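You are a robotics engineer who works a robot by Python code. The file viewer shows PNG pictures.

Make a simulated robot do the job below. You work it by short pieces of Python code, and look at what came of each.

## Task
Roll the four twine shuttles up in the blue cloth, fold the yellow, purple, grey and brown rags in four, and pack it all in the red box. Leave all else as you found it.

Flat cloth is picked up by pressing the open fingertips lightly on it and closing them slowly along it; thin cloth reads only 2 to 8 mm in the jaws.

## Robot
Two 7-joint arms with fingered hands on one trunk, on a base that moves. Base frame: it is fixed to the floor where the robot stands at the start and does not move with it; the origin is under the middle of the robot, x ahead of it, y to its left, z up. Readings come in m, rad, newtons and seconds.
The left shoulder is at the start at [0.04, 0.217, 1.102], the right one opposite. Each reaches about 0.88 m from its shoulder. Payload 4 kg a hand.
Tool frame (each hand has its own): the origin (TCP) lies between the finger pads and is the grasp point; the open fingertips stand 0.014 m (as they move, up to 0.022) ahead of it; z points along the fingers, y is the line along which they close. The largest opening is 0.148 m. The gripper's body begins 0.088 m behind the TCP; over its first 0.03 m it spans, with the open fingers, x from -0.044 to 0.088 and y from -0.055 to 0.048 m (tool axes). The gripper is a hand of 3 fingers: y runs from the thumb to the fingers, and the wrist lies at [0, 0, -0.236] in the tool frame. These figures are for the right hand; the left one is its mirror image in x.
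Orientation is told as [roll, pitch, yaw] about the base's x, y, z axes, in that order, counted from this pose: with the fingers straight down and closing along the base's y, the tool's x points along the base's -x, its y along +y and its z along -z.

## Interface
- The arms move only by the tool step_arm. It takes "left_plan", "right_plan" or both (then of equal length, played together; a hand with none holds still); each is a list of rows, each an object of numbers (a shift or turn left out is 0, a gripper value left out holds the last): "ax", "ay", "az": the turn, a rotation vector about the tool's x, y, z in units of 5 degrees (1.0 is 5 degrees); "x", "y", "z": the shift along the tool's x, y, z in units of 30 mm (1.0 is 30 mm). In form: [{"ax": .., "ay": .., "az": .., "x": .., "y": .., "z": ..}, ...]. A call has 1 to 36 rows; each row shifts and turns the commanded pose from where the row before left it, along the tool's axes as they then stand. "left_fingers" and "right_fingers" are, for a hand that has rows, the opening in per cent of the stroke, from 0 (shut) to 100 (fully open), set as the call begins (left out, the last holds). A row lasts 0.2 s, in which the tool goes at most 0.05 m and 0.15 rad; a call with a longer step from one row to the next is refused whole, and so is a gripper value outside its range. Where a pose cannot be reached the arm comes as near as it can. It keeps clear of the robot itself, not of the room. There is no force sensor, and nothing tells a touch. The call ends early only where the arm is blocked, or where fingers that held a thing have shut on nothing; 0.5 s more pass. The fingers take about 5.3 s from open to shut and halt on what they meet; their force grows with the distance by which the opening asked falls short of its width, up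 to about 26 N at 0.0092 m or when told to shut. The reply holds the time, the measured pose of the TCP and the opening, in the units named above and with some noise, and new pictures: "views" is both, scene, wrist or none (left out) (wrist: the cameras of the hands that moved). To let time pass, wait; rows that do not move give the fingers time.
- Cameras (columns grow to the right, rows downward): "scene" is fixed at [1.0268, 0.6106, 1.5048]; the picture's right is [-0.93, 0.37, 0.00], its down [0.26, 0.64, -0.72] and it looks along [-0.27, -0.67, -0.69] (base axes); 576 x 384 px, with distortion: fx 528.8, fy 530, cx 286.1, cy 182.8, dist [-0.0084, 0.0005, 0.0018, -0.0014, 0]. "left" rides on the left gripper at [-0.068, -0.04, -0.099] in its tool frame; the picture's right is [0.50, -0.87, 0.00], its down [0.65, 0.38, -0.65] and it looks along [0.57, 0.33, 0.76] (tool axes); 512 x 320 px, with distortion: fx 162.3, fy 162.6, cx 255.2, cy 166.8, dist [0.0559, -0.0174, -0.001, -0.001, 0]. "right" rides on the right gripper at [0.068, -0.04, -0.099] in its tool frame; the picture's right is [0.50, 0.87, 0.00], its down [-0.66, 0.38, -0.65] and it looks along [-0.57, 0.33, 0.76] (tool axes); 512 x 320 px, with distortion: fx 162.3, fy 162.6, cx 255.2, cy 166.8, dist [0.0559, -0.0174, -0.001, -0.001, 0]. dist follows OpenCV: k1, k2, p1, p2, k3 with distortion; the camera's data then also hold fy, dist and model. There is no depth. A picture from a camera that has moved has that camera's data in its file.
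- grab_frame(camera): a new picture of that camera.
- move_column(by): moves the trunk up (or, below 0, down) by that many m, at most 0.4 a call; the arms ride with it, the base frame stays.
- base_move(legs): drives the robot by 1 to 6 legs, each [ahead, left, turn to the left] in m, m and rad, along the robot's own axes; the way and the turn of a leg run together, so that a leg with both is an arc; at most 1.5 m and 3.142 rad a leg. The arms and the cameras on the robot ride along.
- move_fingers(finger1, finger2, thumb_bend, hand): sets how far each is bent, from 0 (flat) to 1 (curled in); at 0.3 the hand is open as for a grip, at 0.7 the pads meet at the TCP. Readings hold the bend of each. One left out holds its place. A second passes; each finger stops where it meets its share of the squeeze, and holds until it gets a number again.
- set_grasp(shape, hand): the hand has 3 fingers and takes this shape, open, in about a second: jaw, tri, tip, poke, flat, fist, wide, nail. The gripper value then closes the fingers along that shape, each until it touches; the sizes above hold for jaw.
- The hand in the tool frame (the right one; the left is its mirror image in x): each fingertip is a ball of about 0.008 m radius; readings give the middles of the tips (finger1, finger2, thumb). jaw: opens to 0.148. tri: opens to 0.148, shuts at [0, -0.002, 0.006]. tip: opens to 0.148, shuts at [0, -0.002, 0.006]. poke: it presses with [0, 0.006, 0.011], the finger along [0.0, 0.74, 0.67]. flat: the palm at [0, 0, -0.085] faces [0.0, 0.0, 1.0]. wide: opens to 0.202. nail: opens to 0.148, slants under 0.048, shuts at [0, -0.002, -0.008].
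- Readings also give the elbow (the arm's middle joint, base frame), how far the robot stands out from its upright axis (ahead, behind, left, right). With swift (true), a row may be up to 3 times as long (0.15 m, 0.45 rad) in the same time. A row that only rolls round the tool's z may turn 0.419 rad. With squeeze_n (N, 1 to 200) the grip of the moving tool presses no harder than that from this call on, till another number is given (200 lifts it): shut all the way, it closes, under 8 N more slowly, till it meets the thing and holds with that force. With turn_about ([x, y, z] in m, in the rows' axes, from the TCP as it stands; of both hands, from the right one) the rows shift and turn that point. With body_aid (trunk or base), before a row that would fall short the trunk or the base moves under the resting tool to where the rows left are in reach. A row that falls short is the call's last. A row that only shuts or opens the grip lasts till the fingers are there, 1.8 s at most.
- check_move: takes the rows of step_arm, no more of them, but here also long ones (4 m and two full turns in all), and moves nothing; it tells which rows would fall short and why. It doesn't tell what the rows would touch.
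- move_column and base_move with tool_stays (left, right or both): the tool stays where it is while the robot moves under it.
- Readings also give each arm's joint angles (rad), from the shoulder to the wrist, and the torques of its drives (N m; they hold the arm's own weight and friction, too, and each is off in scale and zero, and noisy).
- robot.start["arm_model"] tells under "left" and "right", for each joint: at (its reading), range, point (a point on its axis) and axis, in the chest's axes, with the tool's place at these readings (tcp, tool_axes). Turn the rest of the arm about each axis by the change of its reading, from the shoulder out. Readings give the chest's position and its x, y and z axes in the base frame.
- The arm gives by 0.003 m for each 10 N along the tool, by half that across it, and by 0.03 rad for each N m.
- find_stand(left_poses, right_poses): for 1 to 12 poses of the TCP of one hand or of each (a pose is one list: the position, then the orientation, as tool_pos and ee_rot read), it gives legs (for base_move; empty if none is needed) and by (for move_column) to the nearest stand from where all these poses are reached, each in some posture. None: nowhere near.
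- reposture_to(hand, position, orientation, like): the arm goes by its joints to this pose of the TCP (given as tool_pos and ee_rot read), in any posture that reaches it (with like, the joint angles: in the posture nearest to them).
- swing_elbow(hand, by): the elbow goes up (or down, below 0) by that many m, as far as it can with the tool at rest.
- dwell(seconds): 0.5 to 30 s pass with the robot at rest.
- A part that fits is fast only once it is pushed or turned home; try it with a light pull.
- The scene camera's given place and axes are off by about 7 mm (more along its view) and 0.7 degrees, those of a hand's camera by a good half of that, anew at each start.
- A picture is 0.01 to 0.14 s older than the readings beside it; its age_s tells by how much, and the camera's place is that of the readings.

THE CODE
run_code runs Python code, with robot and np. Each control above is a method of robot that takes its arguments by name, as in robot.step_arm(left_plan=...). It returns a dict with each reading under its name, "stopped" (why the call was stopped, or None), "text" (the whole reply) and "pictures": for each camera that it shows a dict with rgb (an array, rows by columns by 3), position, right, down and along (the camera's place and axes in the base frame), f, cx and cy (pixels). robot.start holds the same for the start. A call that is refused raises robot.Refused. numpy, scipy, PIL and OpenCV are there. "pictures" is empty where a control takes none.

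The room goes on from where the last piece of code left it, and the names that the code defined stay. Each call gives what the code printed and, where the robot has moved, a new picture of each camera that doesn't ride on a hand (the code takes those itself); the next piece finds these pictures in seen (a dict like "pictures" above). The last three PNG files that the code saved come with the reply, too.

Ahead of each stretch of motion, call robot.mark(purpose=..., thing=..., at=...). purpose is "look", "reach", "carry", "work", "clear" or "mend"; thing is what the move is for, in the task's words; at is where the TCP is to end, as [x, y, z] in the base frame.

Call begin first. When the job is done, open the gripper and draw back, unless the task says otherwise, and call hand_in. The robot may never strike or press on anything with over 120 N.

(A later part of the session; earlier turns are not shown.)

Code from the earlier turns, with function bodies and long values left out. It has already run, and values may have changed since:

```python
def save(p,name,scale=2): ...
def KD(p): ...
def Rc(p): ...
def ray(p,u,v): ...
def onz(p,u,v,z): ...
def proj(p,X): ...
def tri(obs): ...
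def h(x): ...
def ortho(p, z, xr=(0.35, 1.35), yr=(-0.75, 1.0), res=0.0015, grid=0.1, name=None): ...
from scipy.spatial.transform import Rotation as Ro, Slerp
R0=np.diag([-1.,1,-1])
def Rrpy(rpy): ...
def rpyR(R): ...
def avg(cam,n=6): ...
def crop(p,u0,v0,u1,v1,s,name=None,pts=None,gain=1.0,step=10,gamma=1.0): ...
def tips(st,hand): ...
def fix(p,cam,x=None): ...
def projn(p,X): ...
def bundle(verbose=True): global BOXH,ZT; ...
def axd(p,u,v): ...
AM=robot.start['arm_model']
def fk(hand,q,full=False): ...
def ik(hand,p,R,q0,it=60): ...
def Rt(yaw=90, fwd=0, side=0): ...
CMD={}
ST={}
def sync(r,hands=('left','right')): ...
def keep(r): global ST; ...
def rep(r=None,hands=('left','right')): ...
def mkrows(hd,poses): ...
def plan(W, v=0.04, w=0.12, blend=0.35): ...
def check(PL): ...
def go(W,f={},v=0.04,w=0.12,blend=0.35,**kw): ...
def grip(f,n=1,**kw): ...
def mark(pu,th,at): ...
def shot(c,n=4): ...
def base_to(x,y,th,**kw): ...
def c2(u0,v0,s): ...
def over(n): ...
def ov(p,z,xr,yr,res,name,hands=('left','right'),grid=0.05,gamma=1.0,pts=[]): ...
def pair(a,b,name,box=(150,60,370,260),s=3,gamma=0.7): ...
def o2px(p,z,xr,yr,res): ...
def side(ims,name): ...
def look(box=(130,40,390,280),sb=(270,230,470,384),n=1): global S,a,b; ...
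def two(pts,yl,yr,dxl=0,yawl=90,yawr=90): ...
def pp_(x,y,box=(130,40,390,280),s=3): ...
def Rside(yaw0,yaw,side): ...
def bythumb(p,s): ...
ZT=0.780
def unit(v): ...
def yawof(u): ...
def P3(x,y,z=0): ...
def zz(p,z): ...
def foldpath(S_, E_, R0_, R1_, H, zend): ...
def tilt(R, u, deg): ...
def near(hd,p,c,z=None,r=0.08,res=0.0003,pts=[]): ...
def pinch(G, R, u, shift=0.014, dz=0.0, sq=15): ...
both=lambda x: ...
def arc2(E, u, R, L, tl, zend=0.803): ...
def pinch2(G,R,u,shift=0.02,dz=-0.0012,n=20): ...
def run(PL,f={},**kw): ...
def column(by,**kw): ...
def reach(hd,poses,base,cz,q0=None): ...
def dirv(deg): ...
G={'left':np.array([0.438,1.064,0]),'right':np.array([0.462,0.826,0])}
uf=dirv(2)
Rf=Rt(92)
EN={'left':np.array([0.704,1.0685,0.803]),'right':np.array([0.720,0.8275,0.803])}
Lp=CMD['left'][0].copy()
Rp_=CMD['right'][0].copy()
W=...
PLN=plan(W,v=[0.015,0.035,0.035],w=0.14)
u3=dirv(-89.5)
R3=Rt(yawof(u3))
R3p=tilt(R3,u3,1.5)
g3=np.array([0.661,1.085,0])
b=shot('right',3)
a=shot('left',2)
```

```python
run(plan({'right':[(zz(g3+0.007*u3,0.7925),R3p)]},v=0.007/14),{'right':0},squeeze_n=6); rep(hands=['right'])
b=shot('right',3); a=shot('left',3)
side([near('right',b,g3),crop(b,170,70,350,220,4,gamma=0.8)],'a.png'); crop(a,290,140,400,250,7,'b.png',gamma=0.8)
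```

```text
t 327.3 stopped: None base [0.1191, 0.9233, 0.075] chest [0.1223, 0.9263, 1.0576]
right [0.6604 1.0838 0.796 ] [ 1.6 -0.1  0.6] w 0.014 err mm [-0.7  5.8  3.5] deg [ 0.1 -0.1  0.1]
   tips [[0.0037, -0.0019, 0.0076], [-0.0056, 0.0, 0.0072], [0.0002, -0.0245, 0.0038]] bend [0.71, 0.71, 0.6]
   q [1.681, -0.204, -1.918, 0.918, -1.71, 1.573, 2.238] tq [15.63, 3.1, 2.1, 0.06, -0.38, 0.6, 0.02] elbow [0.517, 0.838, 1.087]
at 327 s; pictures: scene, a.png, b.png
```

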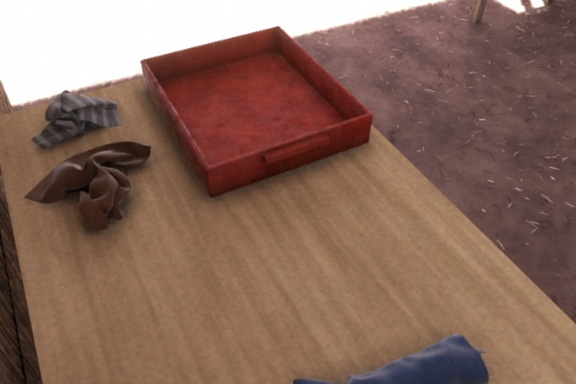

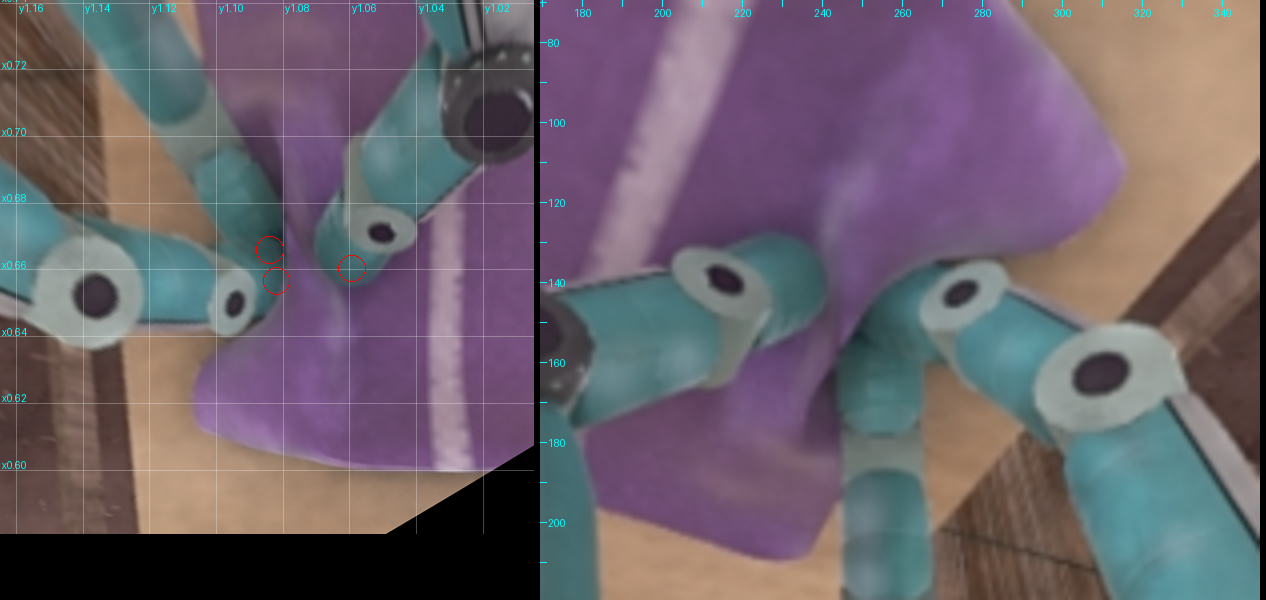

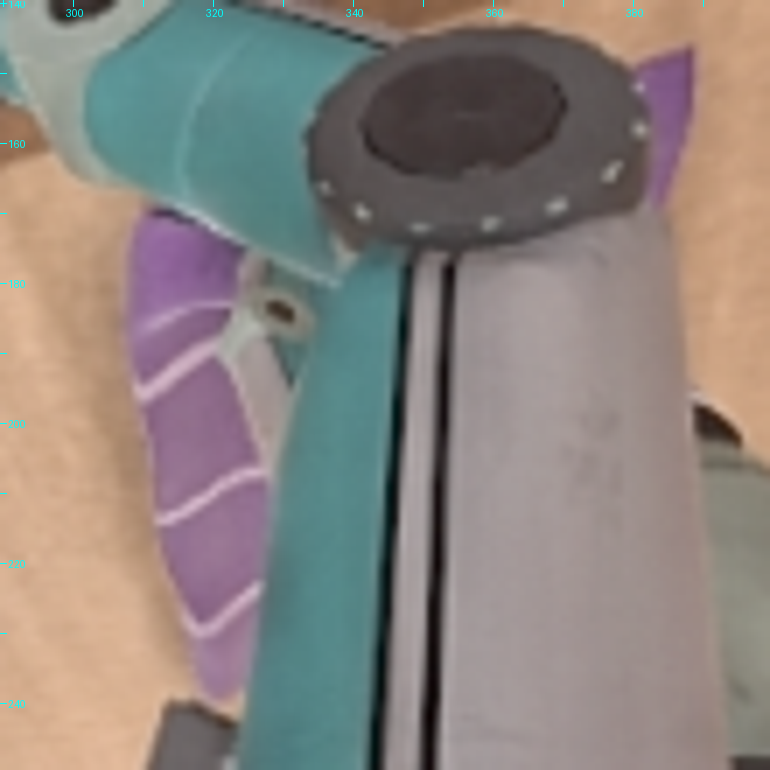

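```python
grip({'right':0},squeeze_n=15)
mark('work','purple rag',[0.664,0.83,0.806])
p0=CMD['right'][0].copy()
go({'right':[(zz(p0+0.002*u3,0.805),R3p),(zz(p0+0.024*u3,0.84),tilt(R3,u3,4))]},v=[0.007,0.016]); rep(hands=['right'])
b=shot('right',3); a=shot('left',3)
crop(b,100,0,420,240,3,'a.png',gamma=0.8); crop(a,290,130,420,250,7,'b.png',gamma=0.8)
ov(b,ZT+0.003,(0.5,0.82),(0.72,1.17),0.0006,'c.png',gamma=0.8)
```

```text
t 330.3 stopped: None base [0.1191, 0.9233, 0.075] chest [0.1234, 0.9258, 1.0576]
right [0.6608 1.0561 0.8383] [3.7 0.  0.5] w 0.0105 err mm [-0.5  2.1 -1.7] deg [-0.3 -0.   0. ]
   tips [[0.0048, -0.003, 0.0066], [-0.0055, -0.0034, 0.0073], [-0.0005, -0.0217, 0.0025]] bend [0.72, 0.71, 0.61]
   q [1.763, -0.08, -1.873, 1.089, -1.693, 1.576, 2.274] tq [20.32, 2.25, 6.04, -0.53, 0.09, -0.04, 0.05] elbow [0.526, 0.795, 1.119]
at 330 s; pictures: scene, a.png, b.png, c.png
```

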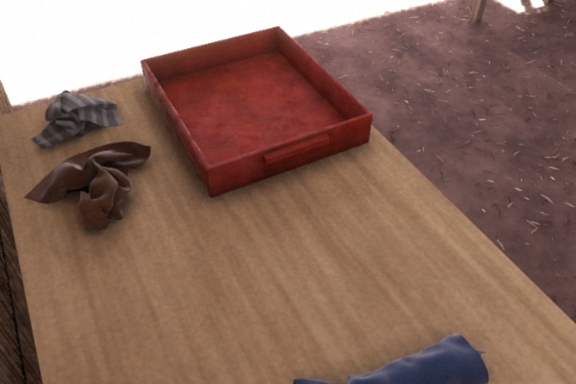

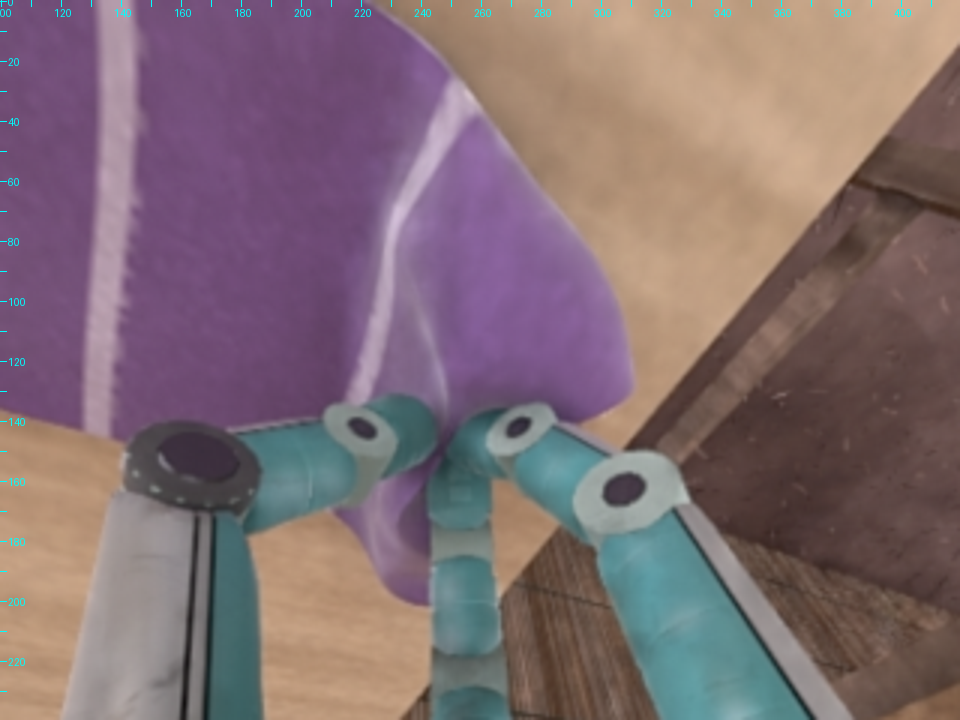

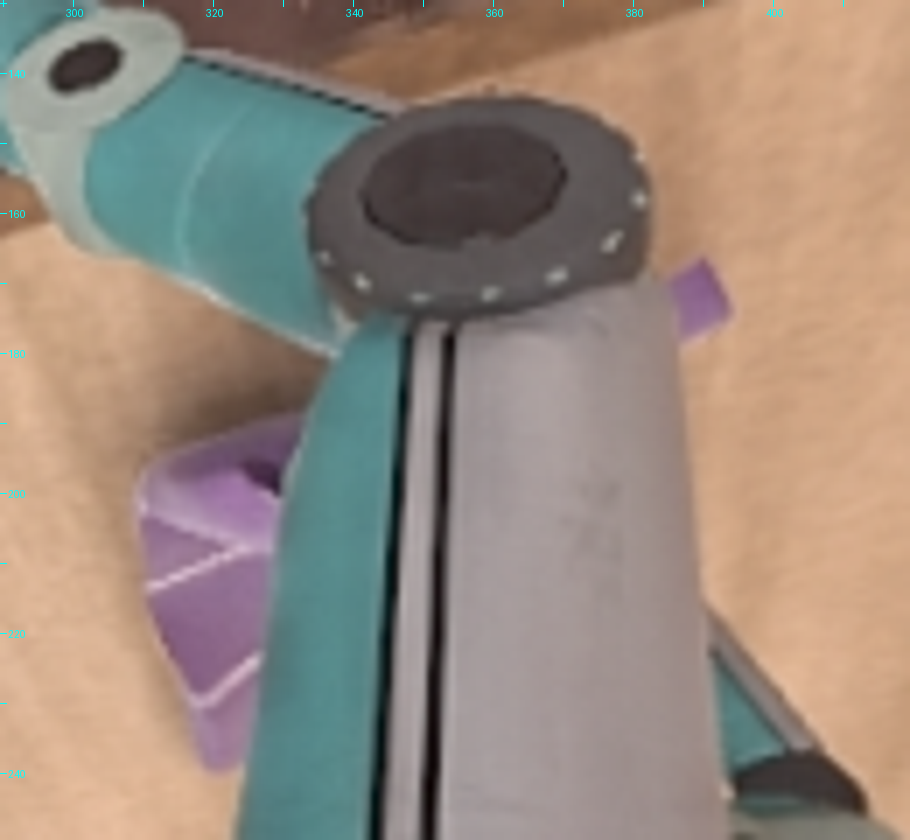

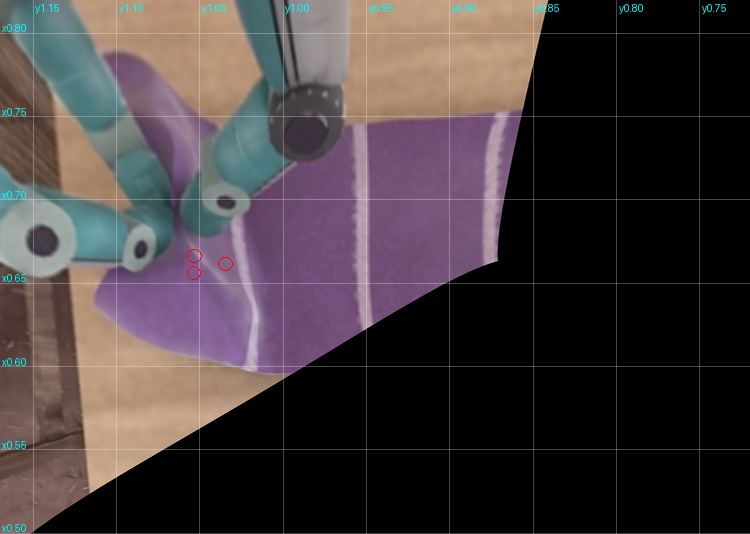

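```python
go({'right':[(np.array([0.6615,1.02,0.875]),tilt(R3,u3,9)),(np.array([0.662,0.985,0.896]),tilt(R3,u3,15)),(np.array([0.6625,0.94,0.893]),tilt(R3,u3,20))]},v=0.022); rep(hands=['right'])
b=shot('right',3); a=shot('left',3)
crop(b,60,0,420,240,3,'a.png',gamma=0.8); crop(a,290,150,420,290,6,'b.png',gamma=0.8)
ov(b,ZT+0.003,(0.5,0.82),(0.72,1.17),0.0006,'c.png',gamma=0.8)
```

```text
t 332.3 stopped: None base [0.1191, 0.9233, 0.075] chest [0.1234, 0.9248, 1.0576]
right [0.6615 0.9418 0.8924] [19.6  0.2  0.5] w 0.0109 err mm [-1.   1.8 -0.6] deg [-0.4  0.2  0. ]
   tips [[0.0048, -0.003, 0.0066], [-0.0055, -0.0034, 0.0073], [-0.0003, -0.0203, 0.0032]] bend [0.72, 0.71, 0.61]
   q [1.782, 0.412, -1.719, 1.527, -1.639, 1.424, 2.293] tq [19.06, -0.11, 7.25, -0.54, 0.29, 0.02, -0.04] elbow [0.522, 0.617, 1.127]
at 333 s; pictures: scene, a.png, b.png, c.png
```

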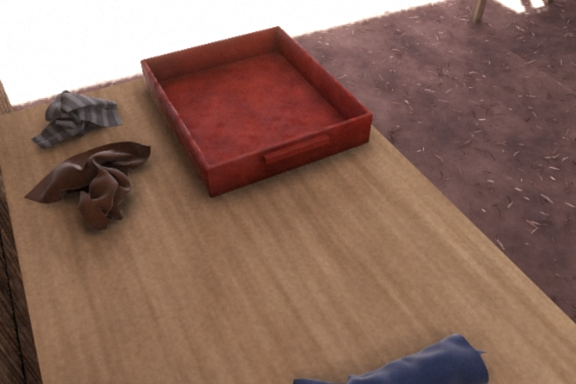

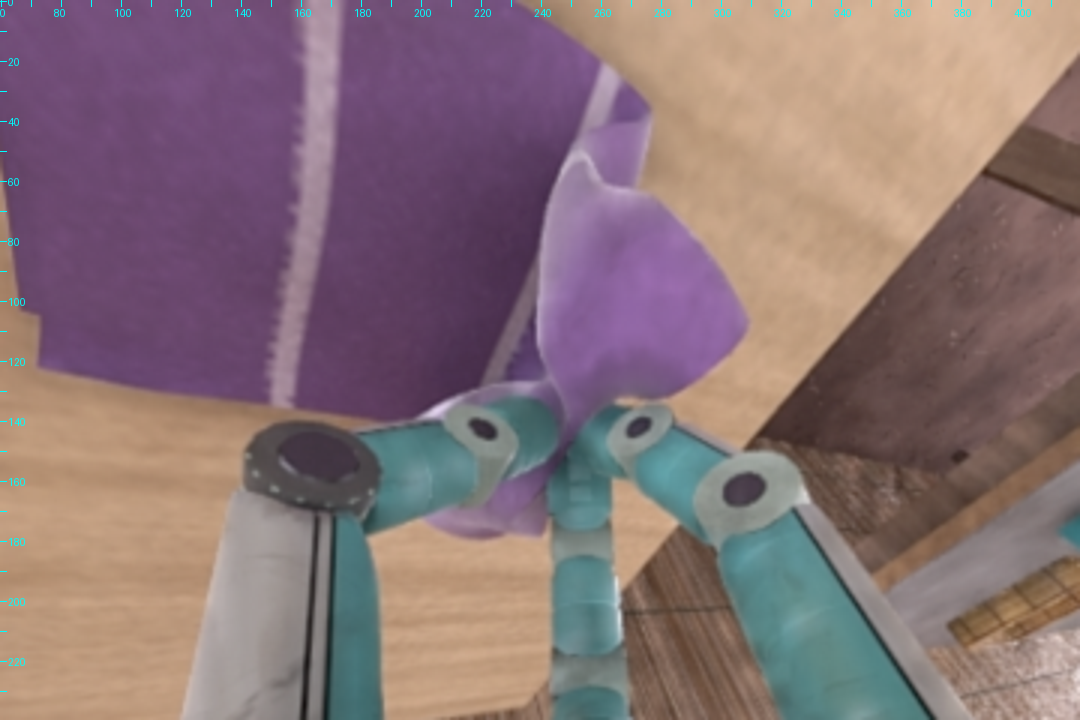

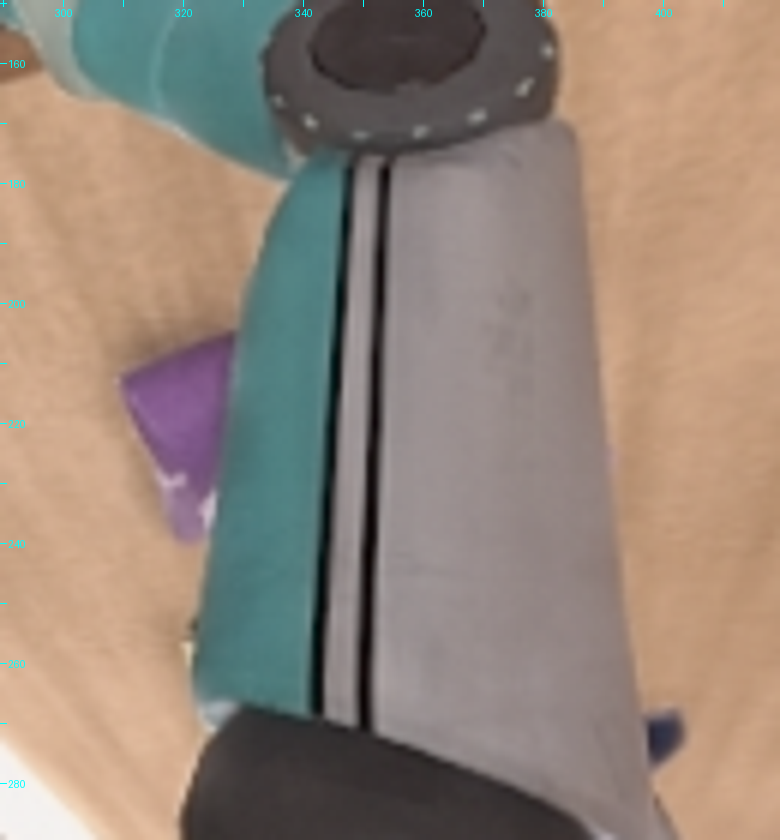

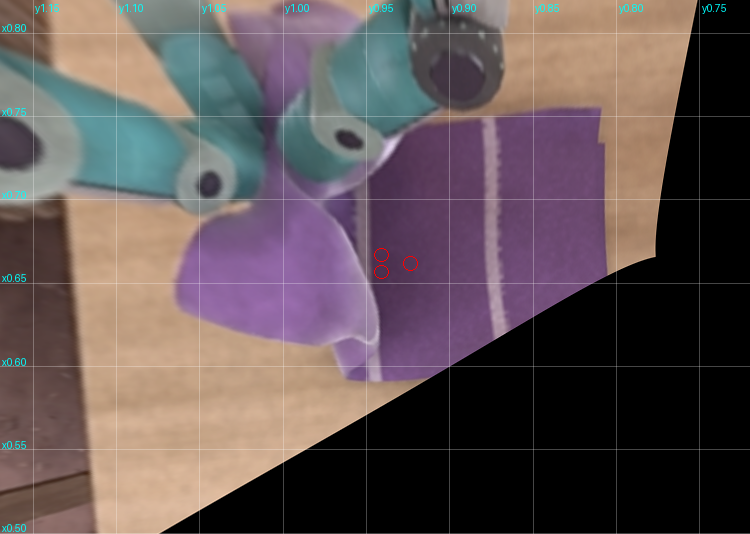

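```python
E3=np.array([0.664,0.842,0.806])
go({'right':[(np.array([0.663,0.885,0.855]),tilt(R3,u3,22)),(np.array([0.664,0.852,0.82]),tilt(R3,u3,18)),(E3,tilt(R3,u3,12))]},v=0.02); rep(hands=['right'])
b0=shot('right',3)
go({'right':[(E3,tilt(R3,u3,3))]},{'right':25},w=0.025); rep(hands=['right'])
b=shot('right',3); a=shot('left',3)
side([crop(b0,140,20,400,240,3,gamma=0.8),crop(b,140,20,400,240,3,gamma=0.8)],'a.png'); crop(a,290,150,420,290,6,'b.png',gamma=0.8)
ov(b,ZT+0.01,(0.55,0.82),(0.75,1.02),0.0004,'c.png',gamma=0.8)
```

```text
t 334.4 stopped: None base [0.1191, 0.9233, 0.075] chest [0.1234, 0.9249, 1.0576]
right [0.6642 0.8435 0.8057] [11.7  0.   0.5] w 0.0109 err mm [ 0.2  1.5 -0.3] deg [-0.3 -0.   0. ]
   tips [[0.0048, -0.003, 0.0066], [-0.0055, -0.0034, 0.0073], [-0.0003, -0.0203, 0.0032]] bend [0.72, 0.71, 0.61]
   q [1.705, 0.56, -1.847, 1.611, -1.763, 1.396, 2.234] tq [19.03, -0.28, 6.71, 0.35, 0.11, 0.07, 0.05] elbow [0.509, 0.565, 1.094]
t 336.4 stopped: None base [0.1191, 0.9233, 0.075] chest [0.1234, 0.9247, 1.0576]
right [0.6644 0.8438 0.8061] [ 2.7 -0.2  0.6] w 0.0364 err mm [0.4 1.8 0.1] deg [-0.3 -0.2  0.1]
   tips [[0.0233, 0.0145, 0.0056], [-0.0238, 0.0142, 0.0061], [0.0005, -0.0261, 0.0071]] bend [0.6, 0.6, 0.6]
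   q [1.759, 0.459, -1.922, 1.578, -1.817, 1.496, 2.262] tq [19.73, 0.33, 7.01, 0.39, 0.07, 0.07, 0.04] elbow [0.519, 0.599, 1.112]
at 337 s; pictures: scene, a.png, b.png, c.png
```

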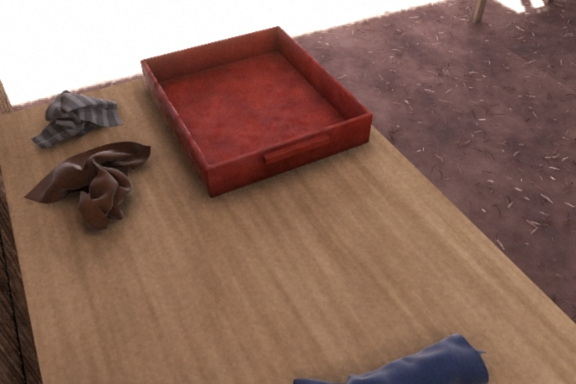

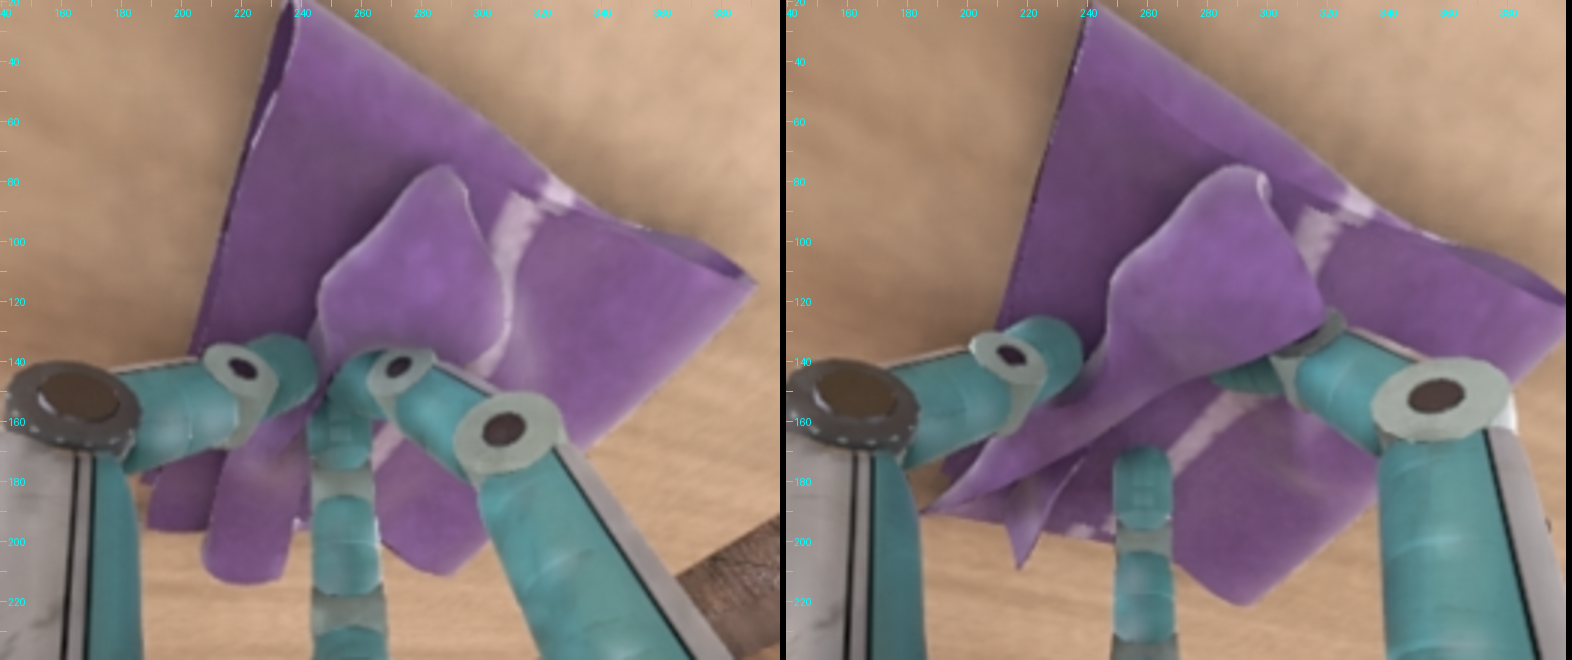

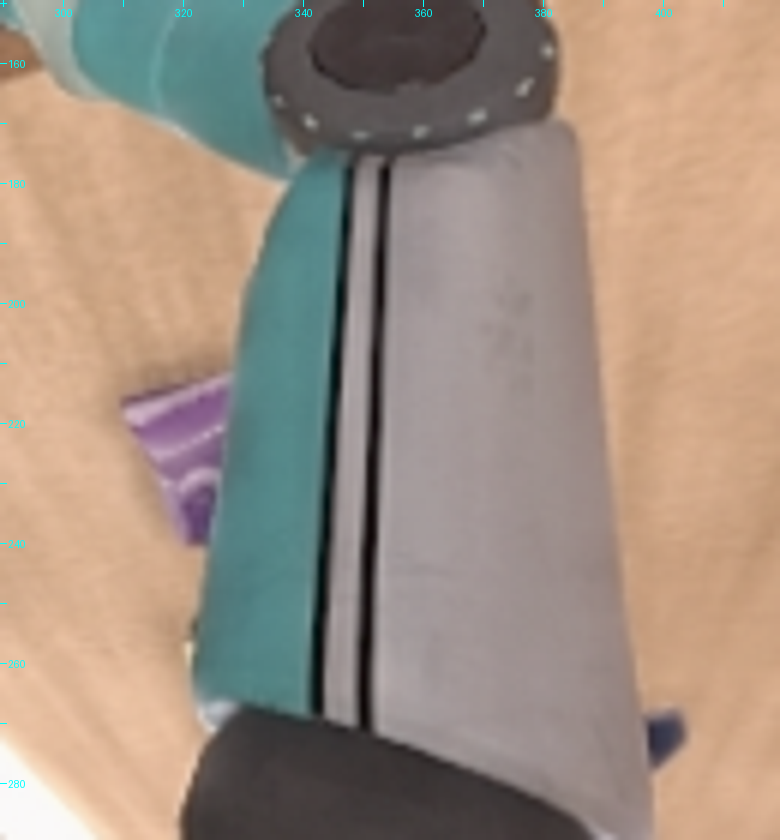

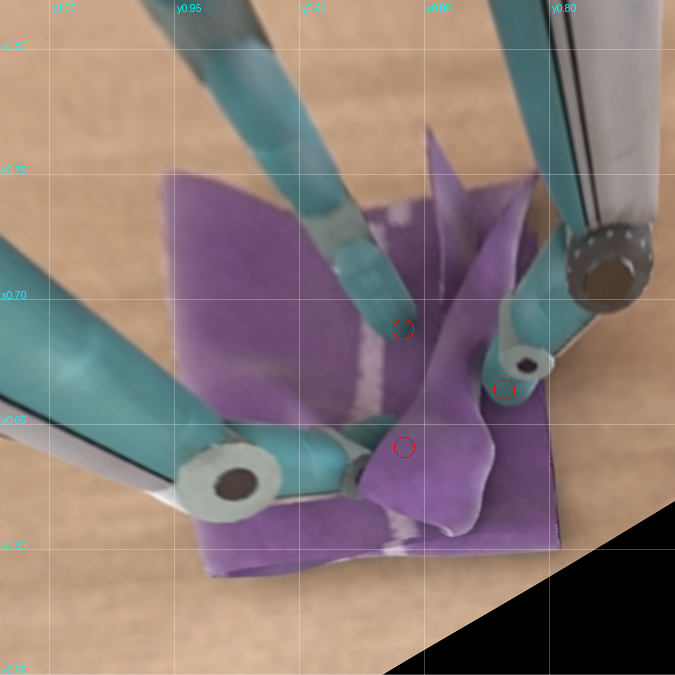

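```python
go({'right':[(np.array([0.660,0.822,0.805]),tilt(R3,u3,-2)),(np.array([0.656,0.772,0.806]),tilt(R3,u3,-2))]},{'right':50},v=[0.005,0.008]); rep(hands=['right'])
b0=shot('right',3)
mark('clear','purple rag',[0.63,0.80,0.90])
go({'right':[(np.array([0.656,0.768,0.84]),R3),(np.array([0.635,0.81,0.895]),Rt(10))]},v=[0.015,0.025]); rep(hands=['right'])
b=shot('right',3)
side([crop(b0,140,20,440,240,3,gamma=0.8),crop(b,140,0,400,220,3,gamma=0.8)],'a.png')
ov(b,ZT+0.01,(0.55,0.82),(0.72,1.0),0.0004,'c.png',gamma=0.8)
```

```text
t 339.3 stopped: None base [0.1191, 0.9233, 0.075] chest [0.1233, 0.9245, 1.0576]
right [0.6556 0.7737 0.8061] [-2.1  0.1  0.6] w 0.0735 err mm [-0.4  1.7  0.1] deg [-0.1  0.1  0.1]
   tips [[0.0396, 0.0223, 0.0062], [-0.0389, 0.0232, 0.0064], [0.0001, -0.0455, 0.0065]] bend [0.5, 0.5, 0.5]
   q [1.812, 0.576, -1.997, 1.663, -1.861, 1.541, 2.206] tq [18.75, -0.44, 6.7, -0.1, 0.07, 0.17, -0.04] elbow [0.502, 0.558, 1.123]
t 341.2 stopped: None base [0.1191, 0.9233, 0.075] chest [0.1232, 0.9247, 1.0581]
right [0.6346 0.8115 0.8947] [-0.2 -0.1  9.8] w 0.0735 err mm [-0.4  1.5 -0.3] deg [-0.2 -0.2 -0.2]
   tips [[0.0396, 0.0223, 0.0062], [-0.0389, 0.0232, 0.0064], [0.0001, -0.0455, 0.0065]] bend [0.5, 0.5, 0.5]
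   q [1.976, 0.534, -1.944, 1.712, -1.745, 1.644, 2.061] tq [17.26, -1.2, 7.06, -1.03, 0.14, 0.14, -0.09] elbow [0.492, 0.572, 1.178]
at 341 s; pictures: scene, a.png, c.png
```

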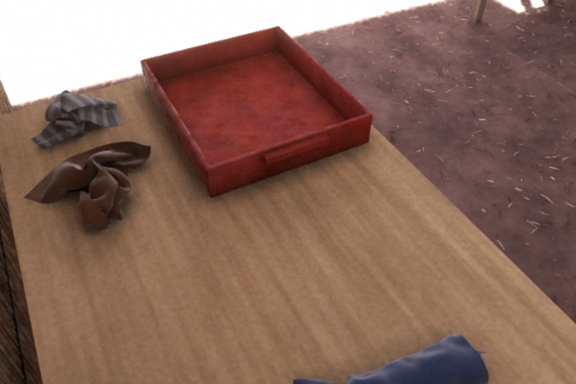

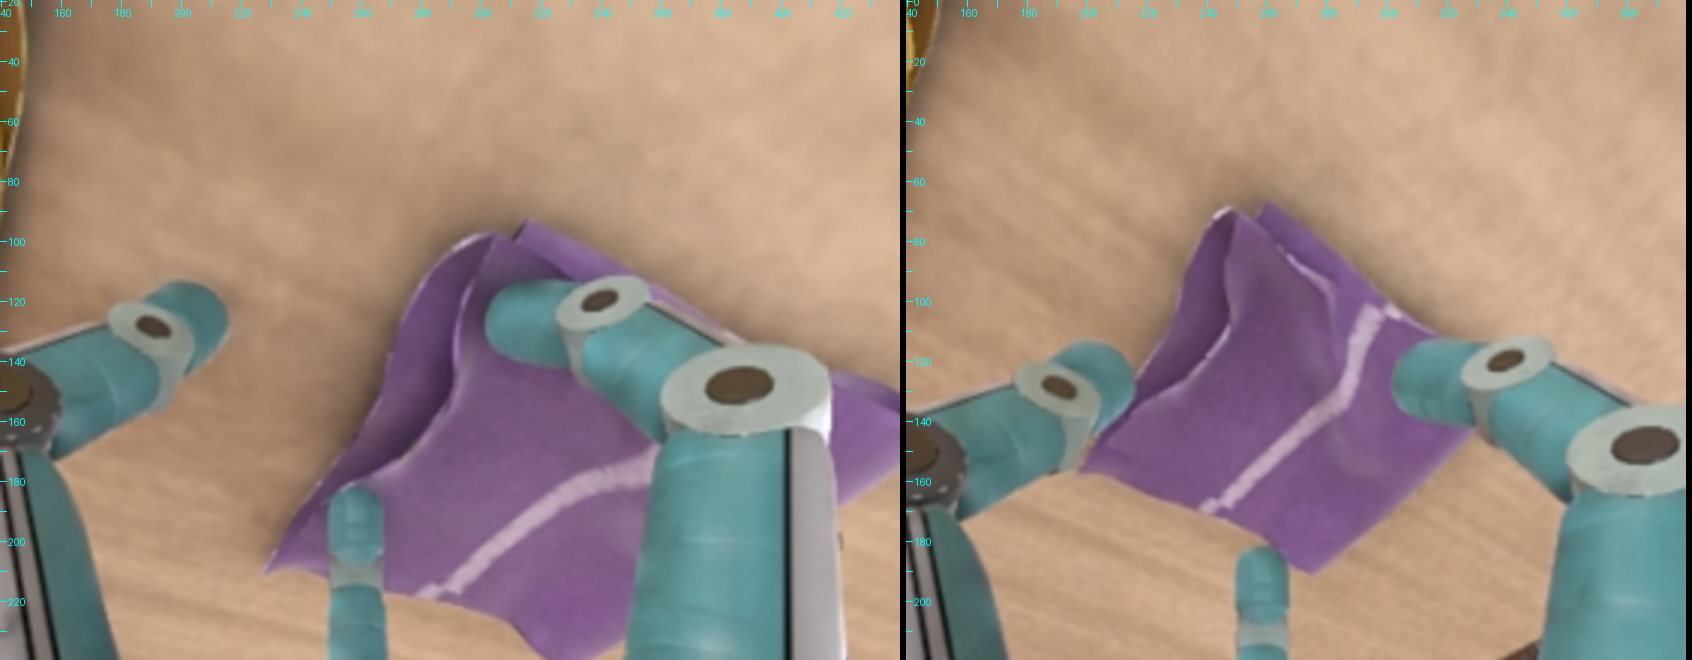

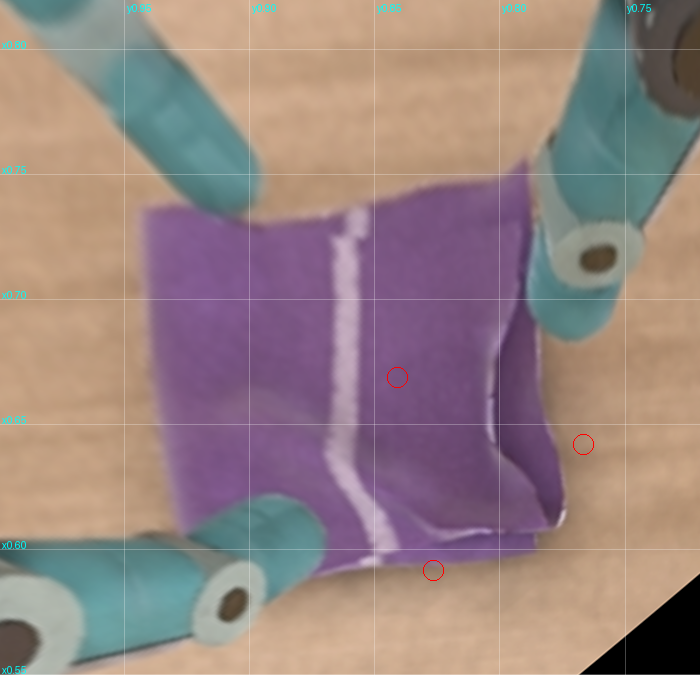

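```python
S=shot('scene',10)
crop(S,20,80,135,160,10,'a.png',gamma=0.65)
crop(S,15,130,165,240,8,'b.png',gamma=0.55)
ov(S,ZT+0.005,(0.85,1.3),(-0.65,-0.03),0.0006,'c.png',gamma=0.6)
```

```text
at 341 s; pictures: a.png, b.png, c.png
```

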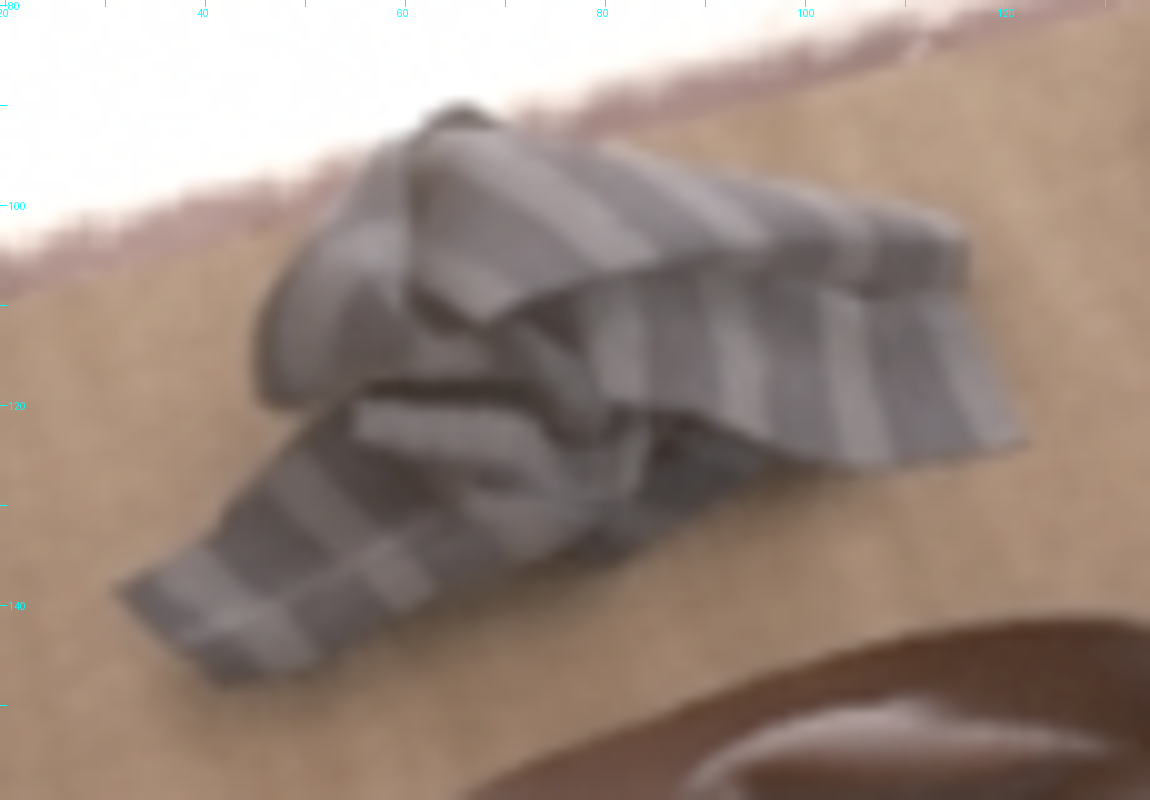

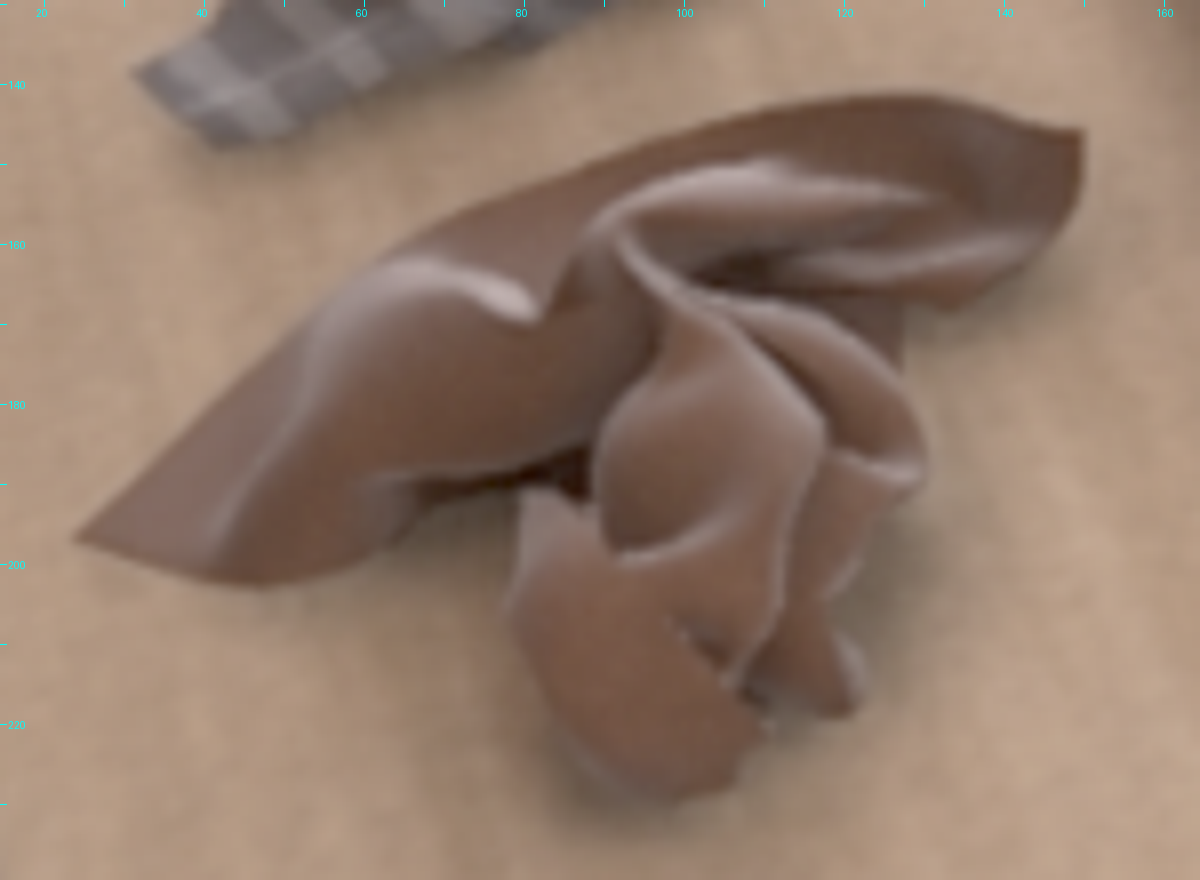

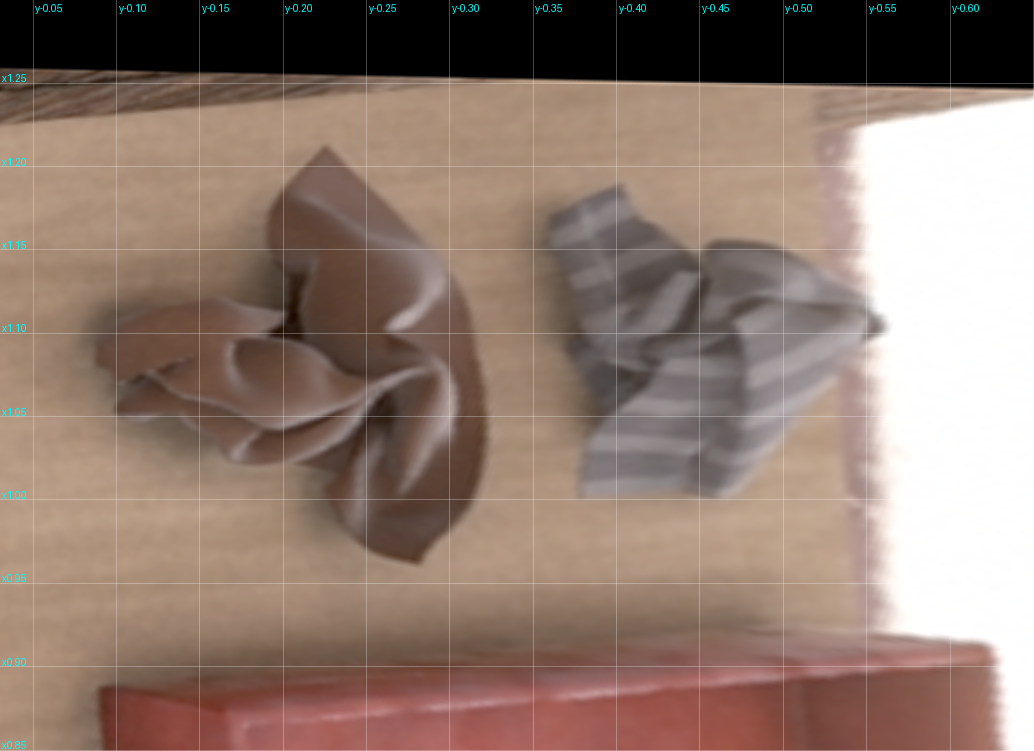

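```python
a=shot('left',4); crop(a,0,60,300,320,4,'a.png',gamma=0.7)
def rpy(R):
    return Ro.from_matrix(R@R0.T).as_euler('xyz').tolist()
print(np.degrees(rpy(Rt(90,20))), np.degrees(rpy(CMD['right'][1])))
for hd in ['right','left']:
  for yaw in [90,0,180]:
    r=robot.find_stand(**{hd+'_poses':[[1.01,-0.39,0.792]+rpy(Rt(yaw))]}); print(hd,yaw,r['text'])
print(AM['right']['range'],AM['right']['point'])
```

```text
[-20.   0.  90.] [ 0.  0. 10.]
right 90 legs: [[0.075, -1.2, 0.0], [0.0, 0.0, 1.047]]
by: -0.1
right 0 legs: [[0.075, -1.2, 0.0], [0.0, 0.0, 1.047]]
by: -0.1
right 180 legs: [[0.075, -1.2, 0.0], [0.0, 0.0, 1.047]]
by: -0.1
left 90 legs: [[0.075, -1.2, 0.0], [0.0, 0.0, -1.571]]
by: 0.0
left 0 legs: [[0.075, -1.2, 0.0], [0.0, 0.0, -1.571]]
by: 0.0
left 180 legs: [[0.075, -1.2, 0.0], [0.0, 0.0, -1.571]]
by: 0.0
[[-1.15192, 2.96706], [-0.40143, 2.56563], [-2.56563, 2.56563], [0.03491, 2.51327], [-2.86234, 2.86234], [-2.86234, 2.86234], [-3.00197, 3.00197]] [[0.0349, -0.1463, 0.001], [0.0349, -0.2165, 0.001], [0.1106, -0.2953, 0.0095], [0.3078, -0.4585, 0.0368], [0.3554, -0.3804, 0.0574], [0.3961, -0.1986, 0.0888], [0.3966, -0.1986, 0.0338]]
at 341 s; pictures: scene, a.png
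```

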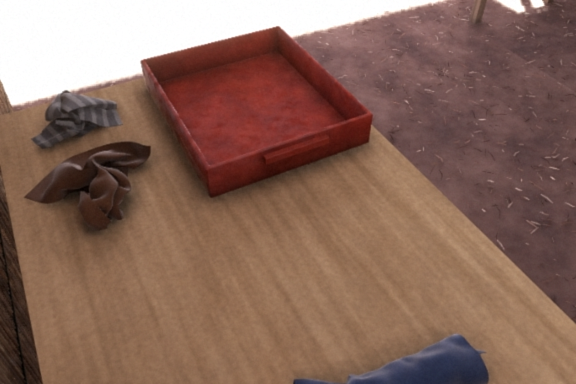

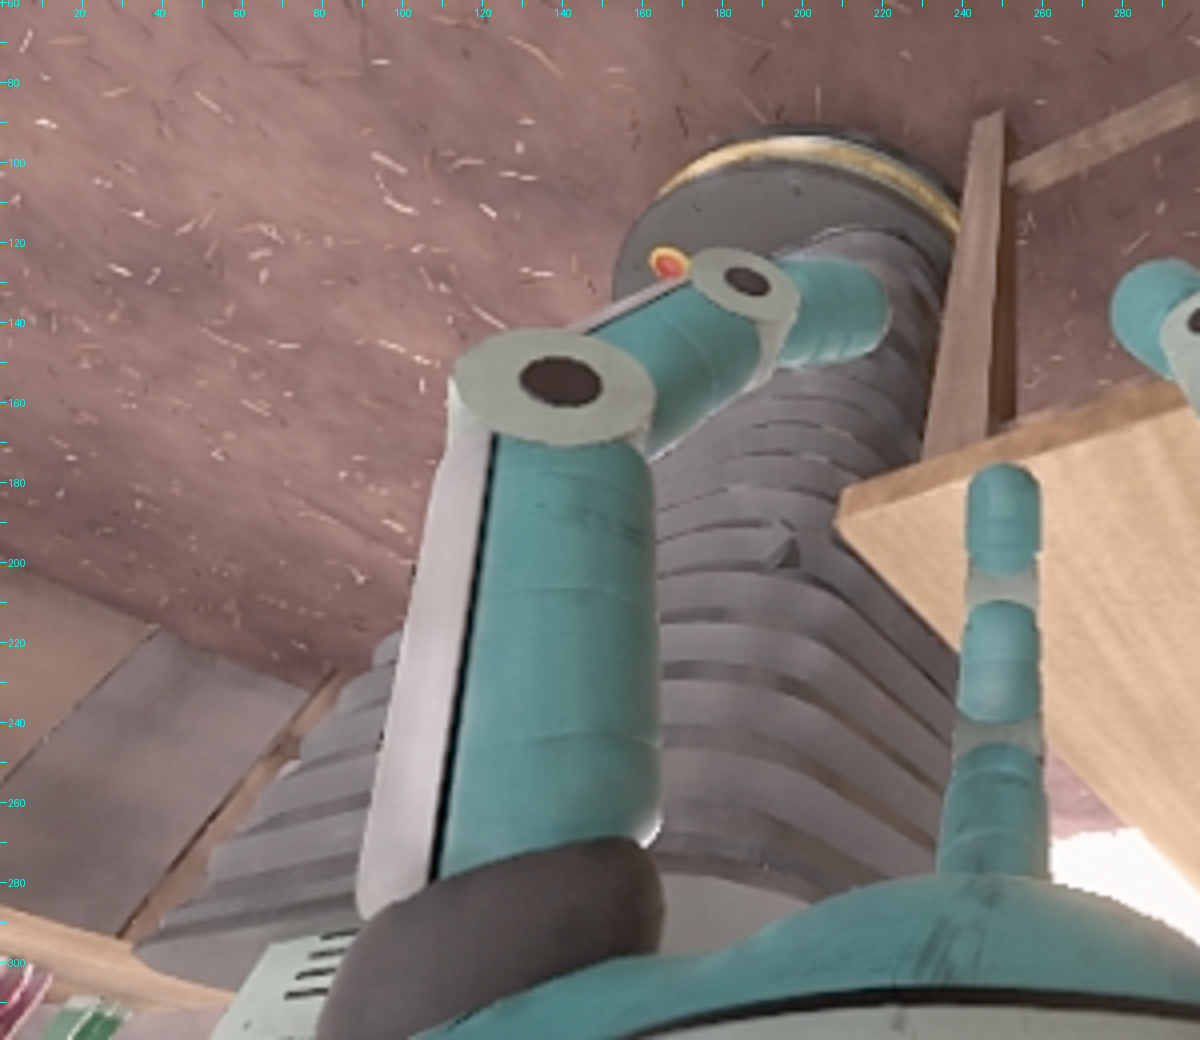

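```python
bx,by,bh=ST['robot x, y, heading']
ims=[]
for z in [0.2,0.3]:
    circ=[(bx+0.28*np.cos(t),by+0.28*np.sin(t)) for t in np.linspace(0,2*np.pi,24)]+[(bx,by)]
    ims.append(ov(a,z,(-0.25,0.5),(0.6,1.35),0.001,None,hands=[],gamma=0.6,pts=circ))
side(ims,'a.png')
# candidate outlines drawn into the picture
Rb=Ro.from_euler('z',bh).as_matrix()
def rr(hx,hy,r,z,x0=0):
    out=[]
    for sx,sy,a0 in [(1,1,0),(-1,1,90),(-1,-1,180),(1,-1,270)]:
        for t in np.radians(np.linspace(a0,a0+90,5)): out.append(np.array([bx,by,0])+Rb@[x0+sx*(hx-r)+r*np.cos(t),sy*(hy-r)+r*np.sin(t),z])
    return out
crop(a,0,60,300,320,4,'b.png',gamma=0.7,pts=proj(a,rr(0.245,0.16,0.06,0.78)))
print(a['position'])
```

```text
[0.5795 1.3468 1.028 ]
at 341 s; pictures: a.png, b.png
```

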